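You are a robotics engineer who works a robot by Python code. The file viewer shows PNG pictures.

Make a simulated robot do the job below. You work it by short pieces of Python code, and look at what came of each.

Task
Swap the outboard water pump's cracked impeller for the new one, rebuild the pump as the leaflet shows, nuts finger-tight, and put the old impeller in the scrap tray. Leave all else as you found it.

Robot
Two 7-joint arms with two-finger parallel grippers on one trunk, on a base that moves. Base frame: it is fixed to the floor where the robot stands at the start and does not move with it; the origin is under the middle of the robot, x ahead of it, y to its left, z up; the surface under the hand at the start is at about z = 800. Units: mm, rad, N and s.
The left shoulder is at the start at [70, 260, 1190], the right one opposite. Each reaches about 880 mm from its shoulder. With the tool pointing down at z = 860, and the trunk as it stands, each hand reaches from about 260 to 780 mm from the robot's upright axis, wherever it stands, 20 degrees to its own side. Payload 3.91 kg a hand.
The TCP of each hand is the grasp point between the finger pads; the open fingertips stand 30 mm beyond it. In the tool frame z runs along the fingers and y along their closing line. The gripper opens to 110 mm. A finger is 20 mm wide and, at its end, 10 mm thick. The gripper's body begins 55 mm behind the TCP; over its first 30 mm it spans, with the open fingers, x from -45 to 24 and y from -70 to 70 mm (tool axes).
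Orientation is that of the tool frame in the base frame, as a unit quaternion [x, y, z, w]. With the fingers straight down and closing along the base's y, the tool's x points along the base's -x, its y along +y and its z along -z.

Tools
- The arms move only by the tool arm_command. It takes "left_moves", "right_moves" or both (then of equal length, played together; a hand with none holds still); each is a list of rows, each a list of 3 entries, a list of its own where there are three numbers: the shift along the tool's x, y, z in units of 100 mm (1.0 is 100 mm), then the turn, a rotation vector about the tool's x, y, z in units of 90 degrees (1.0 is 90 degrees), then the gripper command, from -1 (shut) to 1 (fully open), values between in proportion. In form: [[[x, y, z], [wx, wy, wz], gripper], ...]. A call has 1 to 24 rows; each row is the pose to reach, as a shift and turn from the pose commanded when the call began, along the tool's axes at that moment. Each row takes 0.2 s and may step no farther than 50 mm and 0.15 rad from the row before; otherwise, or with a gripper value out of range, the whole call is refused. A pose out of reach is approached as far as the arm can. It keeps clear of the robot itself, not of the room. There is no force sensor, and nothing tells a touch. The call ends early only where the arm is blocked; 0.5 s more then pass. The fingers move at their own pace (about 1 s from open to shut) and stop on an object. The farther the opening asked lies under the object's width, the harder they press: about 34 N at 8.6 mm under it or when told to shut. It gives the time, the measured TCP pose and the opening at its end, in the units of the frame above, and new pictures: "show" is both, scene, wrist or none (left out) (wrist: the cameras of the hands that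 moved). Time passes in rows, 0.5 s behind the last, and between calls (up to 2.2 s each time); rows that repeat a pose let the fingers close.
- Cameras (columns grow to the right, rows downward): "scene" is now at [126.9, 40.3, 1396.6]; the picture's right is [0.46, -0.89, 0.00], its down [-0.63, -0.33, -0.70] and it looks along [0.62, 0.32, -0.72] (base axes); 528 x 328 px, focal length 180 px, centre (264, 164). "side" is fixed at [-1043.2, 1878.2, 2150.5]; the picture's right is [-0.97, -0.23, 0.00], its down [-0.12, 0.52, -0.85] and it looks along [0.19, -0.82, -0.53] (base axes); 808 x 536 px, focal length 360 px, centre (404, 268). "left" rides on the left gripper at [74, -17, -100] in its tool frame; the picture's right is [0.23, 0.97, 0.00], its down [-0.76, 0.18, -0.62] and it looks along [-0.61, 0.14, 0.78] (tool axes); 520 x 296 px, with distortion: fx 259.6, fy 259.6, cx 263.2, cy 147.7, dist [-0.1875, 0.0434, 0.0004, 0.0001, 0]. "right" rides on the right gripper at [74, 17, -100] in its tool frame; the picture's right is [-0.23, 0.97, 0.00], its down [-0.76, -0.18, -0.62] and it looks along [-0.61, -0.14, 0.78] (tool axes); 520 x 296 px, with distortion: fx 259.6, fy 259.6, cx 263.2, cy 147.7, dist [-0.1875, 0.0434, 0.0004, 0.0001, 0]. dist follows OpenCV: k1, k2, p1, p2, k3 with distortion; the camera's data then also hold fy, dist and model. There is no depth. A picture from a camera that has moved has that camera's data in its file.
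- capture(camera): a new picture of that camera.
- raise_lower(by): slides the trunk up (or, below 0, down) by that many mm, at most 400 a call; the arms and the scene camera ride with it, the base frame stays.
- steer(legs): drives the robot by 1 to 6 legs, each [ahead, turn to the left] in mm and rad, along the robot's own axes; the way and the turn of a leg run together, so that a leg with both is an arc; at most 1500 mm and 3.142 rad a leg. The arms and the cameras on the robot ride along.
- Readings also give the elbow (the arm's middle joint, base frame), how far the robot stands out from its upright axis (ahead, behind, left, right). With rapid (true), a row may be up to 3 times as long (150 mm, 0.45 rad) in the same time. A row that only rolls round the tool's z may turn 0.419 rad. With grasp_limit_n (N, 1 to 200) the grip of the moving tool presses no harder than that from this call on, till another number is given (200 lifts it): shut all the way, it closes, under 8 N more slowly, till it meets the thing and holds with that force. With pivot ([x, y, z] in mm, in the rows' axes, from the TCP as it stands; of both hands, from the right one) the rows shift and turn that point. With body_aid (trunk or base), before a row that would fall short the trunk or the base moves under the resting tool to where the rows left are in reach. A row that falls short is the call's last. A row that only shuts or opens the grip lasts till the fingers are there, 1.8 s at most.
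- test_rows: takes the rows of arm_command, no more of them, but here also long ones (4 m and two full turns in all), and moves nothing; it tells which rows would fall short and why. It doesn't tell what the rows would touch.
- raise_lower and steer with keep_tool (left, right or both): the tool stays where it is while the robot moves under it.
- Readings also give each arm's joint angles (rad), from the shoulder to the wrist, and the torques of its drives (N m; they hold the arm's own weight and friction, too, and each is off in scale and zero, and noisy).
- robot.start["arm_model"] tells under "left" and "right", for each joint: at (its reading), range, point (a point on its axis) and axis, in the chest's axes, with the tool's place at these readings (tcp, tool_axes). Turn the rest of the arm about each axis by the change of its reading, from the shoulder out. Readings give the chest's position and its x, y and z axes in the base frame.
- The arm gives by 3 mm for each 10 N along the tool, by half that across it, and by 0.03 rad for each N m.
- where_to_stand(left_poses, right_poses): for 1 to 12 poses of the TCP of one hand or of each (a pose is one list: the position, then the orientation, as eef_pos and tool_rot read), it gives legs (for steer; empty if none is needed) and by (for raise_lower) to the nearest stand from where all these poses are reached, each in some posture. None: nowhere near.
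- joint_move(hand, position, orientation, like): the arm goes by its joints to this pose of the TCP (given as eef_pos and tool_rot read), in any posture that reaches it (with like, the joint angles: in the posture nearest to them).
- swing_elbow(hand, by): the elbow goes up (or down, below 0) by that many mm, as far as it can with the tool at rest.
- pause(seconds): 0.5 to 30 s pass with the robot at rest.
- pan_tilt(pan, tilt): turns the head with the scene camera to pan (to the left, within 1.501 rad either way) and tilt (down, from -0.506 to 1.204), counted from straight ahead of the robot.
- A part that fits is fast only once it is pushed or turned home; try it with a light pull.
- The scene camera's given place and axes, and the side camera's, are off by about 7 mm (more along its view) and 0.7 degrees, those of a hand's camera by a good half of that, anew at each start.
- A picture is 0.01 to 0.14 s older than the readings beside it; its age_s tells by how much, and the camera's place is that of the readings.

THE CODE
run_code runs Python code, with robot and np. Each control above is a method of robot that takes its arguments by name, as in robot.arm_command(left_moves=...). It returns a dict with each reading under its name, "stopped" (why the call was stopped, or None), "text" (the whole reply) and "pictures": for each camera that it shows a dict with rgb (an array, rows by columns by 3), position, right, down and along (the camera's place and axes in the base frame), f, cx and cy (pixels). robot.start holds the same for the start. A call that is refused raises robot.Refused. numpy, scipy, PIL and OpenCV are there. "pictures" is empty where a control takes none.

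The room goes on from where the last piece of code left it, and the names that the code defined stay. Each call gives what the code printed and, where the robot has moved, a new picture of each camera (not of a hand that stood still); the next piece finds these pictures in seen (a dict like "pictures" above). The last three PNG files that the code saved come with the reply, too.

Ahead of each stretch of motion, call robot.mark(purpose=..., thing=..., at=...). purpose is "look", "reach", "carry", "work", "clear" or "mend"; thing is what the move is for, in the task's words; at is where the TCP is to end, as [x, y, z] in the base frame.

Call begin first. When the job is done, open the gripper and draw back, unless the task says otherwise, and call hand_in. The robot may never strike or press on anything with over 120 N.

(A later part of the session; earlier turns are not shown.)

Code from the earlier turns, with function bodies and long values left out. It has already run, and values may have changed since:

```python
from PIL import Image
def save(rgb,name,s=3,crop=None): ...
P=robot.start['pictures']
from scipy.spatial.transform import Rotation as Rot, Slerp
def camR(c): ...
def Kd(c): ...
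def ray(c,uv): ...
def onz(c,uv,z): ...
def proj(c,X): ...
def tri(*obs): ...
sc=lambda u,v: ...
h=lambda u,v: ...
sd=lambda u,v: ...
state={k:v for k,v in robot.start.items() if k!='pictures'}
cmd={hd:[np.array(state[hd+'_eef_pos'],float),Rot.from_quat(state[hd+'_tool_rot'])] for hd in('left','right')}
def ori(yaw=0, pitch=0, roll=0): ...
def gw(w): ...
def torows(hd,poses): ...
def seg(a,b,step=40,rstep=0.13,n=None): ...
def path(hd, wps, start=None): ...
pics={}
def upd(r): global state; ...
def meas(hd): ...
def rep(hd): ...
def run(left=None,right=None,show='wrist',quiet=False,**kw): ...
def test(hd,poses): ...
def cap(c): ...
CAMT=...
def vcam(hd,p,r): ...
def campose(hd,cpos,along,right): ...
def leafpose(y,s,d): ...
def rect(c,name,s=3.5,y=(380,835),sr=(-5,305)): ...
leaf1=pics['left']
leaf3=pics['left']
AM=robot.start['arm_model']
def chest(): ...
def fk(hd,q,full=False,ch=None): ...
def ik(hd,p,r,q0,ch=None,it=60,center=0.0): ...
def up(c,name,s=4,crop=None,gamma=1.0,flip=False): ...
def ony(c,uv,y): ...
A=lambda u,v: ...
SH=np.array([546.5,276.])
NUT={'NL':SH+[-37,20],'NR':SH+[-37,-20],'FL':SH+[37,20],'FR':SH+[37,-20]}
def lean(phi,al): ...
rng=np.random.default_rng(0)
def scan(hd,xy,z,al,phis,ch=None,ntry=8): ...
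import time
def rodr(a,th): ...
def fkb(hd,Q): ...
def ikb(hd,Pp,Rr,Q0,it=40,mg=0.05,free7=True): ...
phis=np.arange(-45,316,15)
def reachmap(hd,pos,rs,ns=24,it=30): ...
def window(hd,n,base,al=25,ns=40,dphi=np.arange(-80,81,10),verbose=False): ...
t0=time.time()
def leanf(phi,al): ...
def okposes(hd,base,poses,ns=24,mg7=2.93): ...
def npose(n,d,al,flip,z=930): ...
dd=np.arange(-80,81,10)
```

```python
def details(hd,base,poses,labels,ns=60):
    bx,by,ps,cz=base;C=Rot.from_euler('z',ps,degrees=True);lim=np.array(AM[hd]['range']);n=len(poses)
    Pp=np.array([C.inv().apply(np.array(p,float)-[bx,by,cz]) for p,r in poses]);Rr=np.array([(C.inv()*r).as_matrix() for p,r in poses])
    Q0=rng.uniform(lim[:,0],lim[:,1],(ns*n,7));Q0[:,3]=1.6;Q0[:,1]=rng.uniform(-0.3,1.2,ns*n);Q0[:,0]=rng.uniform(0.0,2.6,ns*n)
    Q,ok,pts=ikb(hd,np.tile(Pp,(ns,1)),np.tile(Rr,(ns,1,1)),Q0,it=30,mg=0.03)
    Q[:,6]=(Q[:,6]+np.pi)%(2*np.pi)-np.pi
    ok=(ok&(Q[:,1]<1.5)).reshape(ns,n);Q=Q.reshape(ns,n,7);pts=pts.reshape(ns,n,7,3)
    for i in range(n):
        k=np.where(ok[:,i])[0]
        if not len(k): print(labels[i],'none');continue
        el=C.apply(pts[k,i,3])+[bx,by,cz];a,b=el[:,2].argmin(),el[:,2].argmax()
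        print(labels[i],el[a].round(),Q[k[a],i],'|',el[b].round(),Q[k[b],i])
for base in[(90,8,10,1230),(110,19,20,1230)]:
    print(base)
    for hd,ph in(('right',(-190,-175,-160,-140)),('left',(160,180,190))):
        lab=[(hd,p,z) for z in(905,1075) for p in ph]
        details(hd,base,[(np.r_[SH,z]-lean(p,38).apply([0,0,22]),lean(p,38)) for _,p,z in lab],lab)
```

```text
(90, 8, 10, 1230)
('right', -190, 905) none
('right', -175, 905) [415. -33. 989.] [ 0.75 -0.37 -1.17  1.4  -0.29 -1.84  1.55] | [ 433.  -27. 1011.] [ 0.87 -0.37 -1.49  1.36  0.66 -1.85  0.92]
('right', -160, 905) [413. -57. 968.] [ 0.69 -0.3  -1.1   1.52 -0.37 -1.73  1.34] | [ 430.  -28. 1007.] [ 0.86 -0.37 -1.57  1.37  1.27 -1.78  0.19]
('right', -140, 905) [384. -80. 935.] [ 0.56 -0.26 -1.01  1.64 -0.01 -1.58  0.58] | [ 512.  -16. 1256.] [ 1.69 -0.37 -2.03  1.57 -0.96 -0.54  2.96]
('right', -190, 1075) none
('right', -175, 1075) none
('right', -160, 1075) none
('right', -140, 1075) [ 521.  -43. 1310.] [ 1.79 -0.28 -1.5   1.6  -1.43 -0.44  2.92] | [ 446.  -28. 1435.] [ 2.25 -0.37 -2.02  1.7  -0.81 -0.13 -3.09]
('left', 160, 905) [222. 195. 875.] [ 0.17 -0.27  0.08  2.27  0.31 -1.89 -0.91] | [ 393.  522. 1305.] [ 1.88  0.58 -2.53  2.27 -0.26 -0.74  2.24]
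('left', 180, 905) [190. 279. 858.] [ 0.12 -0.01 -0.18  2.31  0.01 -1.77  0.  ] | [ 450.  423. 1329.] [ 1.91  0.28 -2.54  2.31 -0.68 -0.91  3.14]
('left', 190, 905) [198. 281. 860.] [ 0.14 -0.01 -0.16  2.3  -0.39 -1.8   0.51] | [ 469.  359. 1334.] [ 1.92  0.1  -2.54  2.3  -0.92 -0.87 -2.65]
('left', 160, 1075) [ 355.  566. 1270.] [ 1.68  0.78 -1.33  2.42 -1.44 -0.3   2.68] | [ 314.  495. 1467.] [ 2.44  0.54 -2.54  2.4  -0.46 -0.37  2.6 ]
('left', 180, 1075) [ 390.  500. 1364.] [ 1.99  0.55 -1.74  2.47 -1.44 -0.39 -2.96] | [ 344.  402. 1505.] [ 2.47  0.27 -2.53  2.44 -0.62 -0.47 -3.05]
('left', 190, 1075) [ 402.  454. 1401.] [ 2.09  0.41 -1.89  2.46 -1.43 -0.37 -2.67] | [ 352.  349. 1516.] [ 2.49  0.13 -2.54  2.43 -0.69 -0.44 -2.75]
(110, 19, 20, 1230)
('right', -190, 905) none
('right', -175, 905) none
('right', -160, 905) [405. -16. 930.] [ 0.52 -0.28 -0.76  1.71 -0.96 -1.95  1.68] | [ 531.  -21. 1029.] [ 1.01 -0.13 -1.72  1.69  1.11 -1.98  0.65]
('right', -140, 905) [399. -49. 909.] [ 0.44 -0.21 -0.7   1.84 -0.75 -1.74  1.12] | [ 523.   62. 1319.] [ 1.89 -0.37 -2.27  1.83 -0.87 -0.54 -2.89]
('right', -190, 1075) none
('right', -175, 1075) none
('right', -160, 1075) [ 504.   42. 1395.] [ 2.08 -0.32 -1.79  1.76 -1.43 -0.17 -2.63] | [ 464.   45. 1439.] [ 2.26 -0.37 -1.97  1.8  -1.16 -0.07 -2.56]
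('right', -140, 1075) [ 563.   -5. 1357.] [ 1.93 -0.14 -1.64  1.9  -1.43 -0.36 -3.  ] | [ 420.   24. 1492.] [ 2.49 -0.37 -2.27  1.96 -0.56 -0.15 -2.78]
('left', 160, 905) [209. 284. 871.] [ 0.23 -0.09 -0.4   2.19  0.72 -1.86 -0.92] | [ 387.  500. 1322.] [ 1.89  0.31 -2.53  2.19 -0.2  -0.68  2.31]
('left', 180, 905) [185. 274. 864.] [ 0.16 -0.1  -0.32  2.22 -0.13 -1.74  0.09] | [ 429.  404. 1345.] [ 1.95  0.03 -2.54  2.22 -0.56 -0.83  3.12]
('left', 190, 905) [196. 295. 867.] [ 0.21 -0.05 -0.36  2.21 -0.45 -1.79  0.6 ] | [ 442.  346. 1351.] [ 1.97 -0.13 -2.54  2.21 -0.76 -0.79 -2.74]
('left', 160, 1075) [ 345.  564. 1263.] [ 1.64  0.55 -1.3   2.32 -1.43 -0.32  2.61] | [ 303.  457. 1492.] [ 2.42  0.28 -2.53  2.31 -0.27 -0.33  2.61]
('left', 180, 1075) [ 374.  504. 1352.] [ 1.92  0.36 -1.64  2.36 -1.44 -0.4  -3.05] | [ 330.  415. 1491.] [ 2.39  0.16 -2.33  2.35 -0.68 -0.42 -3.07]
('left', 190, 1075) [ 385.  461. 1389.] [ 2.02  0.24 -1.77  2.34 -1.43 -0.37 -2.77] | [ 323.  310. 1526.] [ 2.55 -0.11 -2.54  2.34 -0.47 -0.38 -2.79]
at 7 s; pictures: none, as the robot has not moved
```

```python
def sols(hd,p,r,ns=200,ch=None,mg=0.05):
    c,C=ch or chest();lim=np.array(AM[hd]['range'])
    Q0=rng.uniform(lim[:,0],lim[:,1],(ns,7));Q0[:,3]=1.6
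    Q,ok,pts=ikb(hd,np.tile(C.T@(np.array(p)-c),(ns,1)),np.tile(C.T@r.as_matrix(),(ns,1,1)),Q0,it=40,mg=mg)
    Q[:,6]=(Q[:,6]+np.pi)%(2*np.pi)-np.pi
    ok&=np.abs(Q[:,6])<2.95
    return Q[ok],pts[ok]@C.T+c
q_now=np.array(state['left_joint angles'])
best=[]
for pr,rr in[([450,560,1050],ori(-70,25)),([420,620,1080],ori(-70,25)),([480,480,1060],ori(-70,25))]:
    Q1,_=sols('left',pr,rr);Q1=Q1[Q1[:,1]>1.57];qa=Q1[np.argmin(np.abs(Q1-q_now).sum(1))]
    for pt,rt in[([450,450,1050],ori(-60,30)),([430,560,1050],ori(-60,25))]:
        Q2,pts=sols('left',pt,rt);k=np.where(Q2[:,1]<1.4)[0];res=[]
        for i in k:
            T=np.linspace(0,1,25)[:,None];pos,Rt,pp,_=fkb('left',qa*(1-T)+Q2[i]*T);pos=pos+chest()[0]
            line=np.array(pr)*(1-T)+np.array(pt)*T
            res.append((np.linalg.norm(pos-line,axis=1).max(),pos[:,2].min(),i,pos.min(0),pos.max(0)))
        res.sort(key=lambda a:a[0])
        print(pr,qa,pt)
        for a in res[:2]: print('   ',round(a[0]),a[3],a[4],Q2[a[2]],pts[a[2],3])
```

```text
[450, 560, 1050] [-0.36  2.17 -0.13  1.61 -0.61  0.86  0.88] [450, 450, 1050]
    103 [ 381.06  450.01 1006.14] [ 450.04  600.31 1056.33] [ 1.66  1.4  -1.31  1.91 -1.42  0.38  1.14] [ 163.34  627.57 1206.1 ]
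    103 [ 381.06  450.01 1006.14] [ 450.04  600.31 1056.33] [ 1.66  1.4  -1.31  1.91 -1.42  0.38  1.14] [ 163.34  627.57 1206.1 ]
[450, 560, 1050] [-0.36  2.17 -0.13  1.61 -0.61  0.86  0.88] [430, 560, 1050]
    141 [340.29 542.63 956.22] [ 450.04  650.6  1061.7 ] [ 2.64  1.38 -2.48  1.62 -1.41  0.51  0.77] [ 134.18  627.97 1257.61]
    141 [340.06 541.01 954.84] [ 450.04  650.21 1061.55] [ 2.66  1.37 -2.51  1.62 -1.4   0.51  0.77] [ 133.7   627.69 1259.53]
[420, 620, 1080] [-0.29  2.26 -0.41  1.49 -0.41  1.06  0.85] [450, 450, 1050]
    108 [359.44 450.01 998.5 ] [ 450.04  643.33 1080.39] [ 1.66  1.4  -1.31  1.91 -1.42  0.38  1.14] [ 163.34  627.57 1206.1 ]
    108 [359.44 450.01 998.5 ] [ 450.04  643.33 1080.39] [ 1.66  1.4  -1.31  1.91 -1.42  0.38  1.14] [ 163.34  627.57 1206.1 ]
[420, 620, 1080] [-0.29  2.26 -0.41  1.49 -0.41  1.06  0.85] [430, 560, 1050]
    159 [305.73 546.19 943.15] [ 431.1   691.06 1085.47] [ 2.63  1.38 -2.47  1.62 -1.41  0.5   0.77] [ 134.48  628.13 1256.46]
    159 [305.64 546.01 942.94] [ 431.14  691.04 1085.47] [ 2.63  1.38 -2.47  1.62 -1.41  0.5   0.77] [ 134.41  628.09 1256.71]
[480, 480, 1060] [-0.51  2.08  0.35  1.72 -0.9   0.69  0.98] [450, 450, 1050]
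    113 [ 398.82  450.01 1023.69] [ 480.04  560.31 1073.22] [ 1.66  1.4  -1.31  1.91 -1.42  0.38  1.14] [ 163.34  627.57 1206.1 ]
    113 [ 398.82  450.01 1023.68] [ 480.04  560.32 1073.23] [ 1.66  1.4  -1.32  1.91 -1.42  0.38  1.14] [ 163.33  627.57 1206.13]
[480, 480, 1060] [-0.51  2.08  0.35  1.72 -0.9   0.69  0.98] [430, 560, 1050]
    135 [372.05 480.01 981.48] [ 480.04  609.25 1075.99] [ 2.66  1.37 -2.52  1.62 -1.4   0.51  0.77] [ 133.67  627.67 1259.67]
    135 [372.05 480.01 981.48] [ 480.04  609.25 1075.99] [ 2.66  1.37 -2.52  1.62 -1.4   0.51  0.77] [ 133.67  627.67 1259.67]
at 7 s; pictures: none, as the robot has not moved
```

```python
pr=np.array([490,470,1060.]);rr=ori(-80,15)
robot.mark(purpose='reach',thing='water pump',at=list(map(float,pr)))
run(left=path('left',[dict(p=pr,r=rr)]));vB=pics['left']
up(vB,'a.png',6,(170,0,430,190),0.7)
qa=np.array(state['left_joint angles'])
for pt,rt in[([430,420,1060],ori(-50,30)),([450,400,1080],ori(-45,30)),([440,440,1040],ori(-45,30))]:
    Q2,pts=sols('left',pt,rt,400);k=np.where(Q2[:,1]<1.15)[0];res=[]
    for i in k:
        T=np.linspace(0,1,25)[:,None];pos,Rt,pp,_=fkb('left',qa*(1-T)+Q2[i]*T);pos=pos+chest()[0]
        line=pr*(1-T)+np.array(pt)*T
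        res.append((np.linalg.norm(pos-line,axis=1).max(),pos[:,2].min(),i,pos.min(0),pos.max(0)))
    res.sort(key=lambda a:a[0])
    for a in res[:1]+res[len(res)//2:len(res)//2+1]: print(pt,round(a[0]),a[3],a[4],Q2[a[2]],pts[a[2],3])
```

```text
left t 8.7 pos [ 487.1  472.3 1056.9] err [-2.9  2.3 -3.1] rerr(deg) [-0.4  -0.25  0.18] w 109.6 q [-0.55  2.29  0.24  1.72 -0.8   0.7   0.9 ] tau [13.32 12.84  6.76 -3.84  0.54  0.47 -0.05] stopped None
[430, 420, 1060] 728 [-168.53  401.52  953.09] [ 533.92  669.66 1623.25] [2.25 0.08 1.93 2.14 1.42 0.29 1.8 ] [ 367.91  320.11 1415.52]
[430, 420, 1060] 758 [-219.23  394.75  926.29] [ 531.05  642.57 1632.8 ] [2.45 0.18 2.17 2.15 1.06 0.33 1.77] [ 315.36  355.04 1462.25]
[450, 400, 1080] 725 [-156.37  400.04  958.47] [ 533.78  680.34 1619.92] [ 2.28 -0.01  1.94  2.14  1.42  0.26  1.96] [ 363.31  287.1  1427.52]
[450, 400, 1080] 761 [-216.16  397.6   926.05] [ 531.01  650.62 1630.97] [2.51 0.12 2.23 2.16 1.02 0.3  1.93] [ 304.97  329.72 1478.55]
[440, 440, 1040] 746 [-175.53  404.7   938.35] [ 537.2   687.68 1631.08] [2.19 0.12 1.94 2.09 1.42 0.21 1.86] [ 377.8   335.91 1396.71]
[440, 440, 1040] 783 [-237.16  395.3   907.91] [ 532.39  649.82 1642.63] [2.44 0.26 2.23 2.11 0.97 0.28 1.82] [ 313.95  381.46 1452.93]
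at 9 s; pictures: scene, left, side, a.png
```

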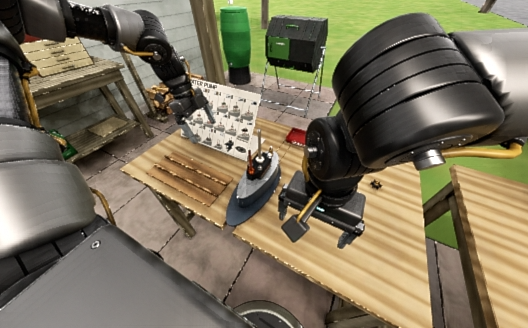

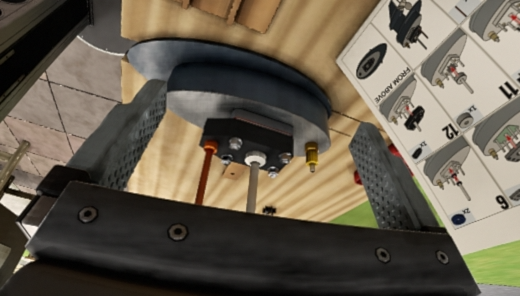

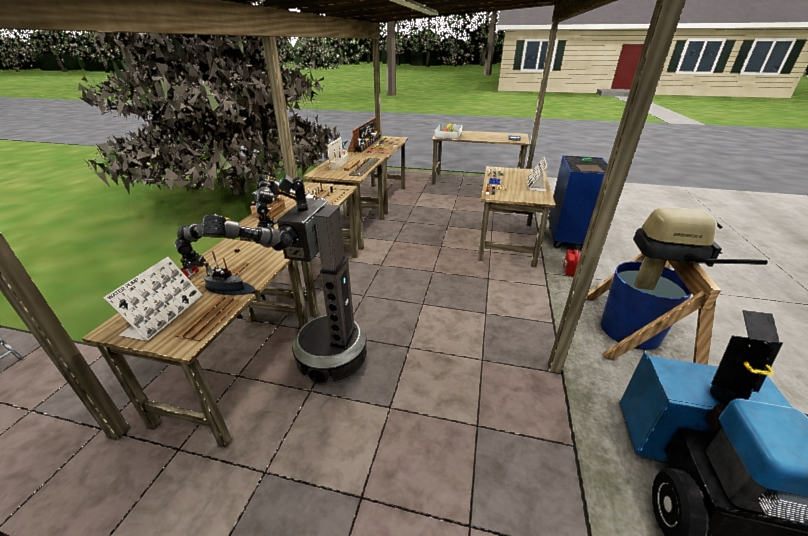

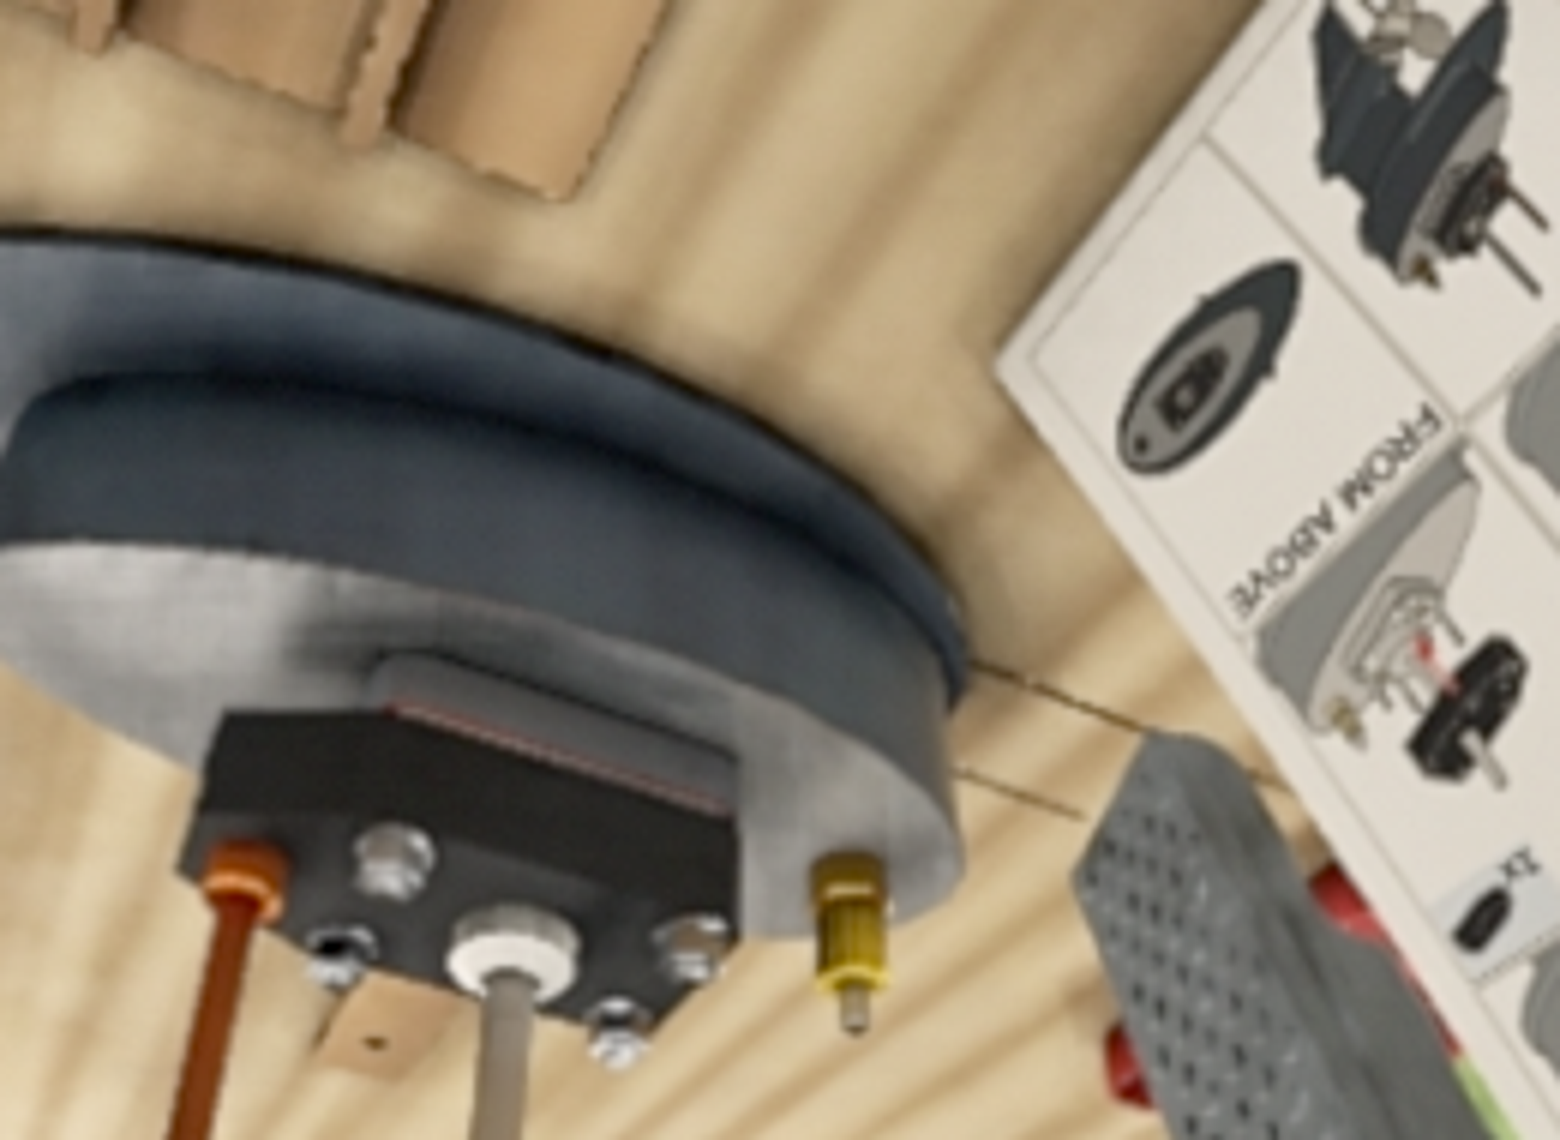

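```python
def branchmap(hd,base,poses,ns=40,mg=0.06):
    bx,by,ps,cz=base;C=Rot.from_euler('z',ps,degrees=True);lim=np.array(AM[hd]['range']);n=len(poses)
    Pp=np.array([C.inv().apply(np.array(p,float)-[bx,by,cz]) for p,r in poses]);Rr=np.array([(C.inv()*r).as_matrix() for p,r in poses])
    N=ns*n;Q0=rng.uniform(lim[:,0],lim[:,1],(N,7));Q0[:,3]=1.6
    k=np.arange(N)//n%3
    Q0[k==0,:3]=rng.uniform([-1.1,1.8,-0.8],[0,2.5,1],((k==0).sum(),3))
    Q0[k==1,:3]=rng.uniform([0.3,-0.3,-2.5],[2.5,1.2,0],((k==1).sum(),3))
    Q0[k==2,:3]=rng.uniform([1.2,-0.3,1.5],[2.5,0.8,2.5],((k==2).sum(),3))
    Q,ok,pts=ikb(hd,np.tile(Pp,(ns,1)),np.tile(Rr,(ns,1,1)),Q0,it=30,mg=mg)
    Q[:,6]=(Q[:,6]+np.pi)%(2*np.pi)-np.pi
    ok=(ok&(np.abs(Q[:,6])<2.93)&(Q[:,3]>0.35)).reshape(ns,n);Q=Q.reshape(ns,n,7)
    br={'1':Q[...,1]>1.57,'a':(Q[...,1]<1.57)&(Q[...,2]<0.8),'b':(Q[...,1]<1.57)&(Q[...,2]>0.8)}
    return ' '.join(''.join(k if o else '.' for o in (ok&m).any(0)) for k,m in br.items())
t0=time.time()
for base in[(75,7,10,1190),(75,7,10,1310),(75,7,10,1420),(140,17,10,1310),(140,0,0,1310),(140,0,0,1420),(100,-13,-15,1190),(130,-22,-20,1190)]:
    print(base)
    for n,f in(('NL',0),('NL',1),('NR',0),('NR',1),('FL',0),('FL',1),('FR',0),('FR',1)):
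        print('  ',n,f,branchmap('left',base,[npose(n,d,24,f) for d in dd],30))
print(time.time()-t0)
```

```text
(75, 7, 10, 1190)
   NL 0 .111111111....... aaaaaaaaaaa.aaaaa bbbbbbb..........
   NL 1 .111111111....... aaaaaaaaaaaaaaaaa bbbbbbb..........
   NR 0 1................ aaaaa.aaaaaaaaaaa .................
   NR 1 1................ aaaaaaaaaaaaaaaaa .................
   FL 0 ................. aaaaaaaaaaaaaaaaa .....bbbbbbbbbbbb
   FL 1 ................. aaaaaaaaaaaaaaaaa .....bbbbbbbbbbbb
   FR 0 ................. aaaaaaaaaaaaaaaaa ............bbbbb
   FR 1 ................. aaaaaaaaaaaaaaa.a ............bbbbb
(75, 7, 10, 1310)
   NL 0 ................. aaaaaaaaaaaaaaaaa bbbbbbbb.........
   NL 1 ................. aaaaaaaaaaaaaaaaa bbbbbbbb.........
   NR 0 ................. aaaaaaaaaaaaaaaaa .................
   NR 1 ................. aaaaaaaaaaaaaaaaa .................
   FL 0 ................. aaaaaaaaaaaaaaaaa .....bbbbbbbbbbbb
   FL 1 ................. aaaaaaaaaaaaaaaaa .....bbbbbbbbbbbb
   FR 0 ................. aaaaaaaaaaaaaaaaa ............bbbbb
   FR 1 ................. aaaaaaaaaaaaaaaaa ............bbbbb
(75, 7, 10, 1420)
   NL 0 ................. aaaaaaaaaaaaaaaaa bbbbbbbb.........
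   NL 1 ................. aaaaaaaaaaaaaaaaa bbbbbbbb.........
   NR 0 ................. aaaaaaaaaaaaaaaaa .................
   NR 1 ................. aaaaaaaaaaaaaaaaa .................
   FL 0 ................. aaa.aaaaaaaaaaaaa ..bbb....bbbbbbbb
   FL 1 ................. aaaaaa.aaaaaaaaaa ..bbb....bbbbbbbb
   FR 0 ................. aaaaaaaa.aaaaaaaa ........bbb...bbb
   FR 1 ................. aaaaaaaaaaaaaaaaa ........bbb...bbb
(140, 17, 10, 1310)
   NL 0 ................. aaaaaaaaaaaaaaaaa bbbbbbbb.........
   NL 1 ................. aaaaaaaaaaaaaaaaa bbbbbbbb.........
   NR 0 ................. aaaaaaaaaaaaaaaaa .................
   NR 1 ................. aaaaaaaaaaaaaaaaa .................
   FL 0 ................. aaaaaaaaaaaaaaaaa .........bbbbbbbb
   FL 1 ................. aaaaaaaaa.aaaaaaa .........bbbbbbbb
   FR 0 ................. aaaaaaaaaaaaaaaaa .................
   FR 1 ................. aaaaaaaaaaaaaa.aa .................
(140, 0, 0, 1310)
   NL 0 .111............. aaaaaaaa........a bbbbbbbb.........
   NL 1 .111............. aaaaaaaa........a bbbbbbbb.........
   NR 0 ................. aa........aaaaaaa b................
   NR 1 ................. aa........aaaaaaa b................
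   FL 0 ................. aaaaaaaaaaaaaaaaa ....bbbbbbbbbbbbb
   FL 1 ................. aaaaaaaaa.aaaaaaa .....bbbbbbbbbbbb
   FR 0 ................. aaaaaaaaaaaaaaaaa ............bbbbb
   FR 1 ................. aaaaaaaaaaaaaa.aa ............bbbbb
(140, 0, 0, 1420)
   NL 0 ................. aaaaaaaaaaaaaaaaa bbbbbbbbbbb......
   NL 1 ................. aaaaaaaaaaaaaaaaa bbbbbbbbbbbb.....
   NR 0 ................. aaaaaaaaaaaaaaaaa bbbb.............
   NR 1 ................. aaaaaaaaaaaaaaaaa bbbb.............
   FL 0 ................. aaaaaaaaaaaaaaaaa ...bbbbbbbbbbbbbb
   FL 1 ................. aaaaaaaaaaaaaaaaa ....bbbbbbbbbbbbb
   FR 0 ................. aaaaaaaaaaaaaaaaa ...........bbbbbb
   FR 1 ................. aaaaaaaaaaaaaaaaa ...........bbbbbb
(100, -13, -15, 1190)
   NL 0 1111............. aa............... bbbb.............
   NL 1 1111............. aa.a............. bbbb.............
   NR 0 ................1 ................a .................
   NR 1 ................1 ................a .................
   FL 0 11111111111111111 aaaaaaaaaaaaaaaaa bbbbbbbbbbbbbbbbb
   FL 1 11111111.11111111 aaaaaaaa..aaaaaaa bbbbb.bbbbbbbbbbb
   FR 0 ....1111111111111 .aaaaaaaaaaaaaaaa .....bbbbbbbbbbbb
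   FR 1 ....11111111..111 aaaaaaaaaaaaa..aa .....bbbb..bbbbbb
(130, -22, -20, 1190)
   NL 0 111.............. ................. bbb..............
   NL 1 111.............. ................. bbb..............
   NR 0 ................. ................. .................
   NR 1 ................. ................. .................
   FL 0 11111111111111111 aaaaaaaaaaa...... bbbbbbbbbbbbbbbbb
   FL 1 11111111.11111111 aaaaaaaa..a...... bbbbbb..bbbbbbbbb
   FR 0 ..111111111111111 ..aaaaaaaaaaaaaaa ..bbbbbbbbbbbbbbb
   FR 1 ..1111111111..111 ..aaaaaaaaaa...aa ..bbbbbbbb..bbbbb
16.088578462600708
at 9 s; pictures: none, as the robot has not moved
```

```python
robot.mark(purpose='reach',thing='water pump',at=[472,556,1057])
pL0,rL0=meas('left');pR0,rR0=meas('right')
r=upd(robot.steer(legs=[[75,0.175]]));print(r['text'])
for hd in('left','right'): cmd[hd]=list(meas(hd))
vC=cap('left');vD=cap('right');S2=pics['scene']
qa=np.array(state['left_joint angles']);pr=cmd['left'][0]
for pt,rt in[([430,400,1040],lean(135,30)),([420,390,1040],lean(150,25)),([440,410,1030],lean(120,25))]:
    Q2,pts=sols('left',pt,rt,600);k=np.where((Q2[:,1]<1.45)&(Q2[:,2]<0.5))[0];res=[]
    for i in k:
        T=np.linspace(0,1,25)[:,None];pos,Rt,pp,_=fkb('left',qa*(1-T)+Q2[i]*T);pos=pos@chest()[1].T+chest()[0]
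        line=pr*(1-T)+np.array(pt)*T
        res.append((np.linalg.norm(pos-line,axis=1).max(),pos[:,2].min(),i,pos.min(0),pos.max(0)))
    res.sort(key=lambda a:a[0])
    for a in res[:1]+res[len(res)//2:len(res)//2+1]+res[-1:]: print(pt,round(a[0]),a[3],a[4],Q2[a[2]],pts[a[2],3])
```

```text
t: 10.2
left_eef_pos: [475.4, 556.2, 1056.0]
left_tool_rot: [0.567, 0.813, -0.077, 0.109]
left_grip_width: 109.6
left_joint angles: [-0.55, 2.292, 0.241, 1.723, -0.799, 0.705, 0.906]
left_joint torques: [13.75, 12.63, 6.35, -4.47, 0.6, 0.55, -0.12]
left_elbow: [207.5, 579.7, 1391.6]
right_eef_pos: [380.6, 94.7, 1078.2]
right_tool_rot: [-0.088, 0.996, -0.002, -0.001]
right_grip_width: 110.1
right_joint angles: [1.997, -0.105, -1.389, 2.096, -1.461, 0.429, -2.449]
right_joint torques: [15.73, 3.2, 6.93, -2.73, -0.08, -0.19, 0.21]
right_elbow: [511.5, -110.0, 1349.4]
trunk travel left (down, up): [-700.0, 240.0]
robot x, y, heading: [77.8, 4.1, 0.176]
stands out: [561.0, 284.0, 620.0, 323.0]
chest position: [76.8, 7.4, 1189.3]
chest axes: [[0.9846, 0.175, -0.0017], [-0.175, 0.9846, -0.0012], [0.0015, 0.0015, 1.0]]
head pan, tilt: [0.48, 0.798]
[430, 400, 1040] 128 [ 364.18  400.02 1012.16] [ 475.34  599.02 1068.86] [ 1.37  1.25 -0.92  2.37 -1.42  0.2   1.78] [ 179.8   646.54 1177.96]
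[430, 400, 1040] 150 [ 352.62  400.02 1001.54] [ 475.34  618.73 1073.99] [ 1.9   1.3  -1.6   2.37 -1.18  0.18  1.78] [ 159.97  648.19 1229.79]
[430, 400, 1040] 164 [346.22 394.85 980.94] [ 475.34  632.99 1074.17] [ 2.48  1.22 -2.37  2.36 -0.9   0.17  1.77] [ 147.59  637.38 1293.57]
[440, 410, 1030] 147 [356.64 410.02 995.  ] [ 475.34  615.92 1070.27] [ 1.58  1.21 -1.22  2.21 -1.42  0.29  1.44] [ 199.69  641.7  1199.82]
[440, 410, 1030] 154 [352.49 410.02 990.4 ] [ 475.34  622.34 1071.87] [ 1.78  1.22 -1.5   2.22 -1.3   0.3   1.44] [ 191.65  642.3  1223.93]
[440, 410, 1030] 165 [346.94 403.61 971.35] [ 475.34  634.11 1071.77] [ 2.34  1.16 -2.26  2.22 -0.98  0.32  1.46] [ 178.08  631.44 1295.61]
at 10 s; pictures: scene, right, left, side
```

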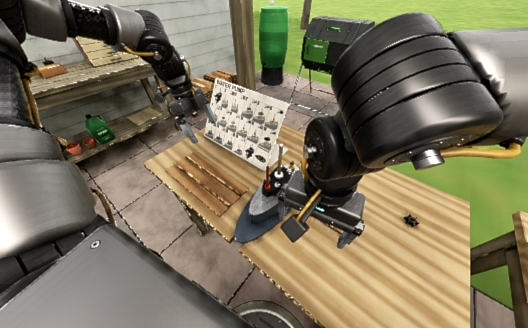

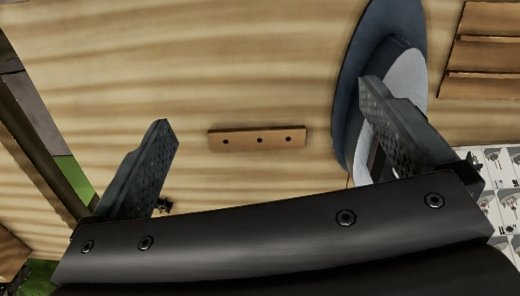

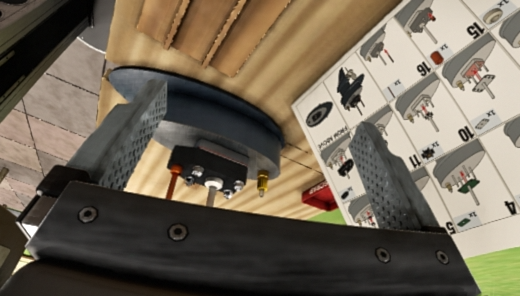

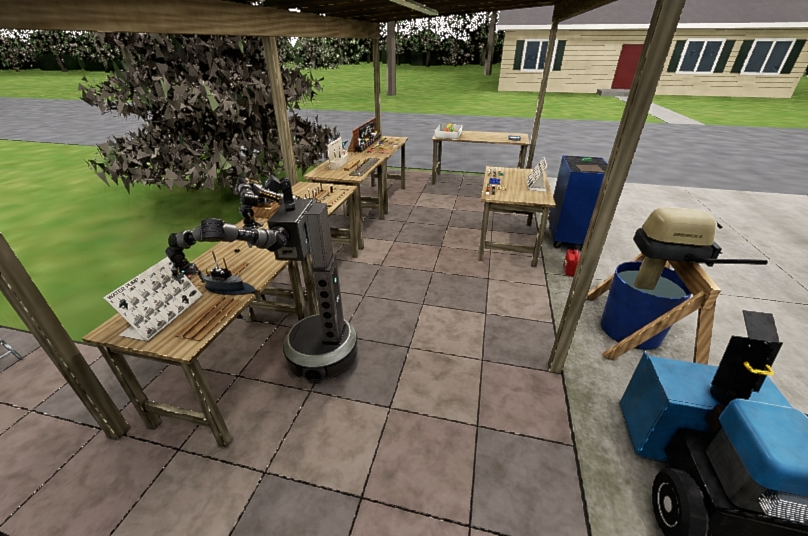

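```python
pt=np.array([480,375,1010.]);rt=lean(120,26)
Q2,pts=sols('left',pt,rt,600);k=np.where((Q2[:,1]<1.45)&(Q2[:,2]<0.5)&(Q2[:,2]<-1.2))[0]
i=k[np.argmin(np.abs(Q2[k,4]+1.2))]
T=np.linspace(0,1,13)[:,None];pos,Rt,pp,_=fkb('left',qa*(1-T)+Q2[i]*T);pos=pos@chest()[1].T+chest()[0]
print(Q2[i],pts[i,3]);print(pos.round().T)
robot.mark(purpose='reach',thing='water pump',at=list(map(float,pt)))
try:
    r=upd(robot.joint_move(hand='left',position=list(map(float,pt)),orientation=list(map(float,rt.as_quat())),like=list(map(float,Q2[i]))))
    cmd['left']=[pt,rt];rep('left');print(r['text'])
    vE=cap('left');up(vE,'a.png',6,(130,0,390,190),0.7)
except robot.Refused as e: print('refused',e)
```

```text
[ 1.75  1.09 -1.58  2.15 -1.2   0.21  1.49] [ 239.28  626.88 1225.05]
[[ 475.  437.  402.  377.  364.  365.  377.  395.  417.  438.  456.  470.  480.]
 [ 556.  597.  620.  628.  620.  600.  570.  534.  494.  455.  420.  392.  375.]
 [1056. 1066. 1061. 1045. 1022.  999.  979.  967.  964.  968.  978.  992. 1010.]]
left t 15.3 pos [ 479.6  375.5 1009.9] err [-0.4  0.5 -0.1] rerr(deg) [ 0.32  0.18 -0.07] w 109.6 q [ 1.78  1.09 -1.61  2.15 -1.19  0.22  1.49] tau [13.48 -3.01  8.23 -1.83  1.19  0.38 -0.1 ] stopped None
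t: 15.3
left_eef_pos: [479.6, 375.5, 1009.9]
left_tool_rot: [0.488, 0.844, -0.111, 0.192]
left_grip_width: 109.6
left_joint angles: [1.78, 1.086, -1.607, 2.147, -1.19, 0.22, 1.491]
left_joint torques: [13.48, -3.01, 8.23, -1.83, 1.19, 0.38, -0.1]
left_elbow: [237.5, 624.2, 1228.7]
right_eef_pos: [379.1, 92.9, 1077.5]
right_tool_rot: [-0.088, 0.996, -0.001, 0.0]
right_grip_width: 110.1
right_joint angles: [2.002, -0.103, -1.386, 2.094, -1.461, 0.436, -2.45]
right_joint torques: [16.14, 3.37, 6.74, -3.04, -0.01, -0.25, 0.15]
right_elbow: [508.4, -112.5, 1346.7]
trunk travel left (down, up): [-700.0, 240.0]
robot x, y, heading: [77.7, 4.0, 0.176]
stands out: [533.0, 284.0, 649.0, 323.0]
chest position: [75.7, 6.9, 1187.5]
chest axes: [[0.9846, 0.175, -0.0002], [-0.175, 0.9846, -0.0002], [0.0002, 0.0002, 1.0]]
head pan, tilt: [0.48, 0.798]
at 15 s; pictures: scene, left, side, a.png
```

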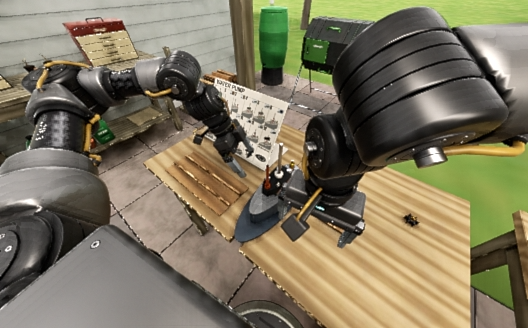

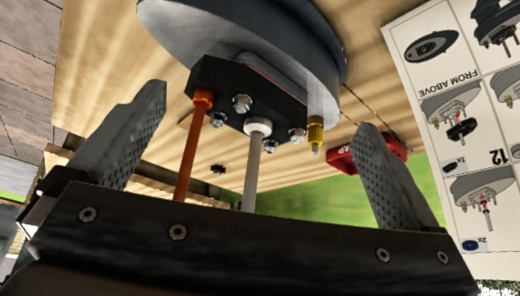

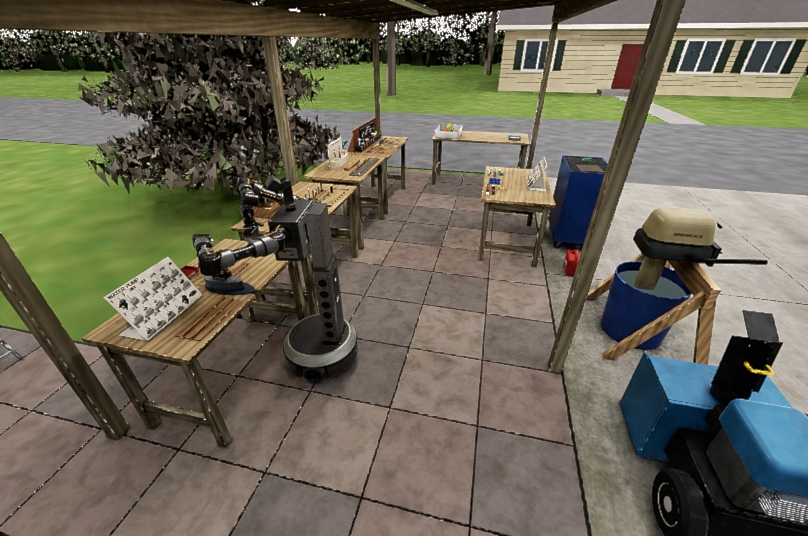

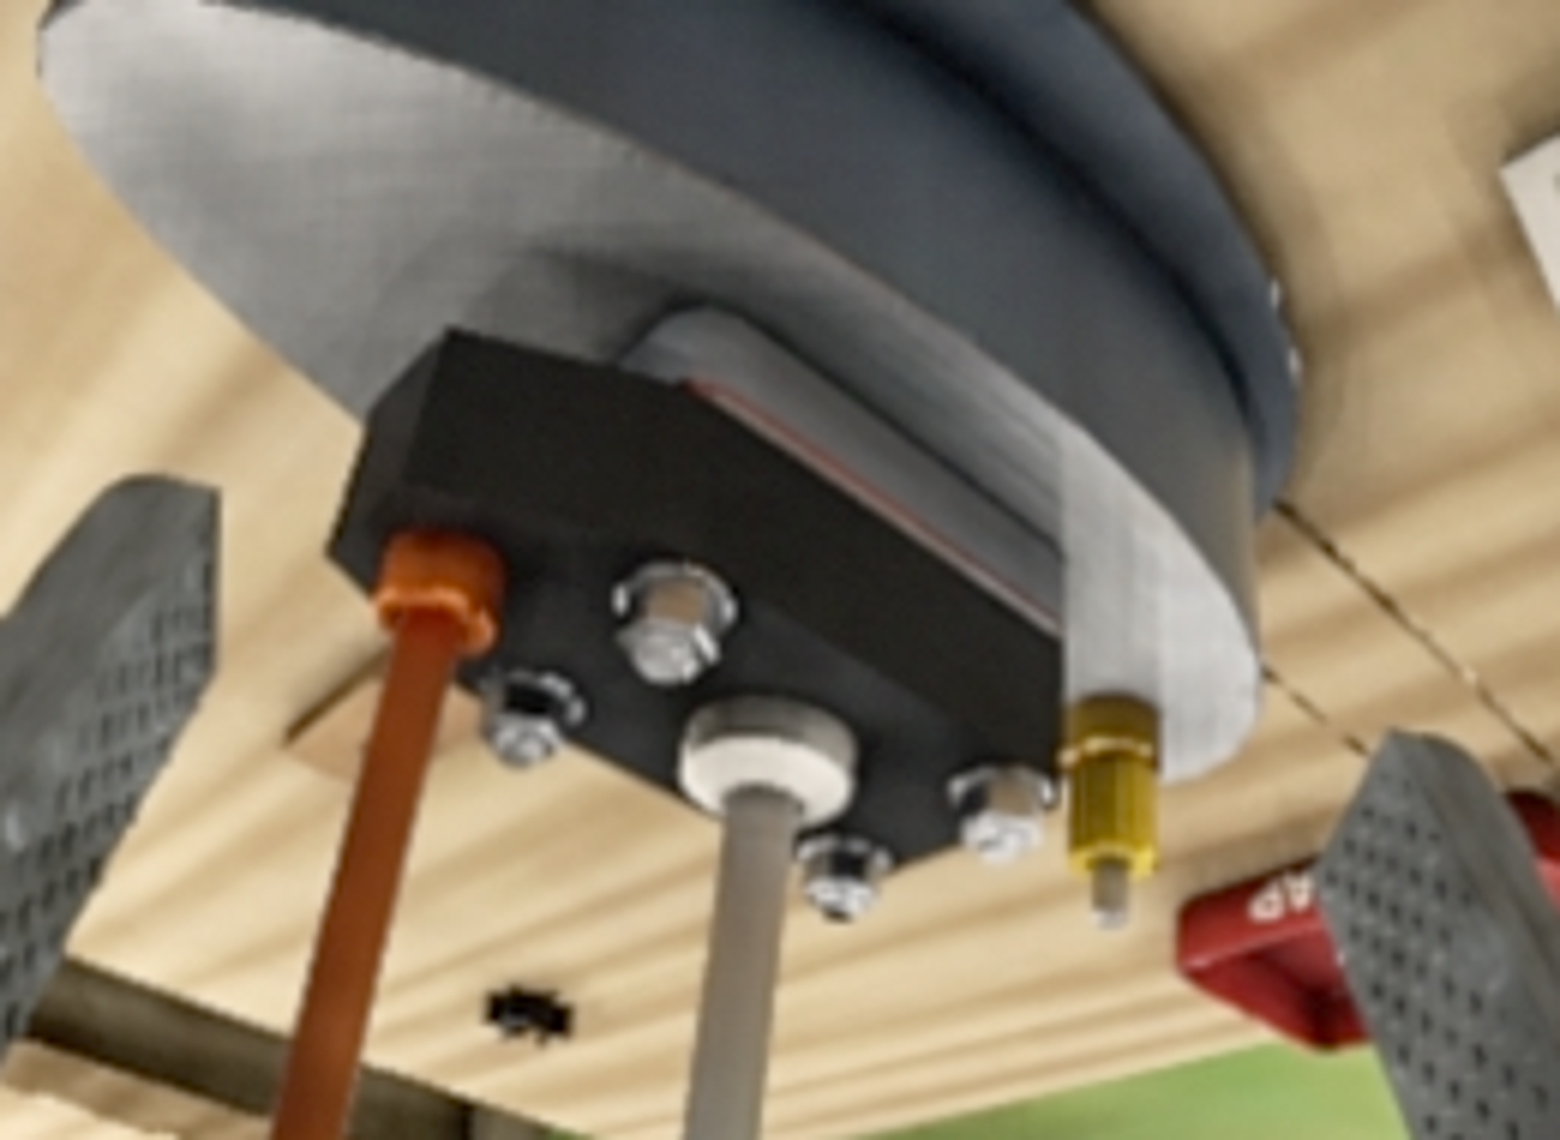

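```python
def at_tool(X,r,off): return np.array(X,float)-r.apply(off)
def hdir(phi): return np.array([np.cos(np.radians(phi)),np.sin(np.radians(phi)),0])
rT=lean(-105,28);pT=at_tool([482,276,1003],rT,[0,0,16])
pre=pT+hdir(-105)*60+[25,0,0]
ps=path('right',[dict(p=pre,r=rT)])
print(len(ps),pre,test('right',ps+seg(ps[-1],(pT,rT,0))+[(pT+[0,0,40],rT,0),(at_tool([579,77,930],rT,[0,0,16]),rT,0),(at_tool([579,77,880],rT,[0,0,16]),rT,0)]))
c=vcam('right',pre,rT);print(proj(c,[[546,276,935],[482,276,935],[482,276,1024],[583,256,935]]))
```

```text
10 [ 489.53  210.79 1017.13] right hand would fall short: row 6, 7, 8, 9, 10, 11, 12, 13, 14, 15 (row 6: the arm would meet the robot's body; short by 10.0 mm and 0.07 rad; another posture of the arm reaches the last pose; with body_aid the robot looks for a place from which the rows are in reach)
[[232.43 101.67]
 [298.34  76.03]
 [319.69 179.77]
 [186.44 105.54]]
at 15 s; pictures: scene, side
```

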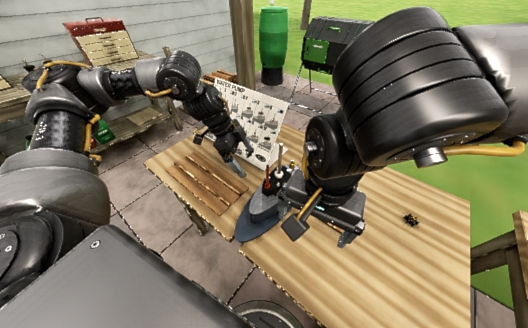

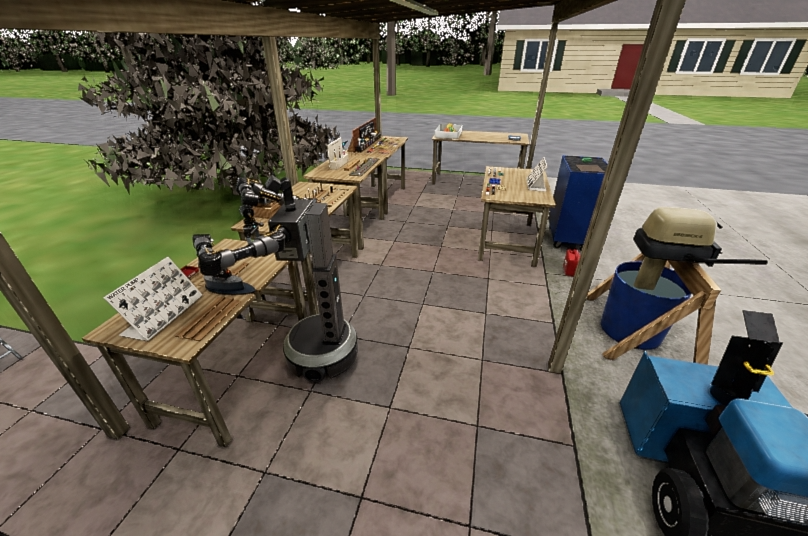

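```python
from PIL import ImageDraw
def view(c,name,crop,s=8,gamma=0.7,pts=None,lines=None,grid=True,ret=False):
    a=np.asarray(c['rgb']).astype(float)/255;a=(a**gamma*255).astype(np.uint8)
    im=Image.fromarray(a).crop(crop);im=im.resize((int(im.width*s),int(im.height*s)),Image.BICUBIC);d=ImageDraw.Draw(im)
    f=lambda p:((p[0]+0.5-crop[0])*s,(p[1]+0.5-crop[1])*s)
    if grid:
        for u in range((crop[0]//10+1)*10,crop[2],10):
            x=f((u,0))[0];d.line([(x,0),(x,8)],fill=(0,255,255));d.text((x+2,8),str(u),fill=(0,255,255))
        for v in range((crop[1]//10+1)*10,crop[3],10):
            y=f((0,v))[1];d.line([(0,y),(8,y)],fill=(0,255,255));d.text((10,y-5),str(v),fill=(0,255,255))
    for p in (pts if pts is not None else []):
        x,y=f(p);d.line([(x-5,y),(x+5,y)],fill=(255,0,255));d.line([(x,y-5),(x,y+5)],fill=(255,0,255))
    for k,l in enumerate(lines or []):
        d.line([f(p) for p in l],fill=(0,255,0),width=1)
    if ret: return im
    im.save(name)
def hcat(ims,name):
    W=sum(i.width for i in ims);H=max(i.height for i in ims);o=Image.new('RGB',(W,H));x=0
    for i in ims: o.paste(i,(x,0));x+=i.width
    o.save(name)
NOM={'left':np.array([74,-17.,-100]),'right':np.array([74,17.,-100])}
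def toolcam(hd,t=None,A=None):
    c=dict(P[hd]);A=CAMT[hd][1] if A is None else A
    c.update(position=NOM[hd] if t is None else t,right=A[0],down=A[1],along=A[2]);return c
def padl(c,w):
    return [proj(c,[[10,s*w/2,-40],[10,s*w/2,0],[10,s*w/2,30],[-10,s*w/2,30],[-10,s*w/2,0],[-10,s*w/2,-40]]) for s in(-1,1)]
c=toolcam('left')
hcat([view(vE,'',(95,65,185,185),8,0.7,lines=padl(c,109.6),ret=True),view(vE,'',(335,105,425,225),8,0.7,lines=padl(c,109.6),ret=True)],'a.png')
hcat([view(leaf1,'',(215,85,325,225),7,0.6,lines=padl(c,0.2),ret=True),view(leaf3,'',(215,85,325,225),7,0.6,ret=True)],'b.png')
c=toolcam('right')
hcat([view(P['right'],'',(100,105,190,225),8,0.7,lines=padl(c,110),ret=True),view(P['right'],'',(345,65,435,185),8,0.7,lines=padl(c,110),ret=True)],'c.png')
```

```text
at 15 s; pictures: a.png, b.png, c.png
```

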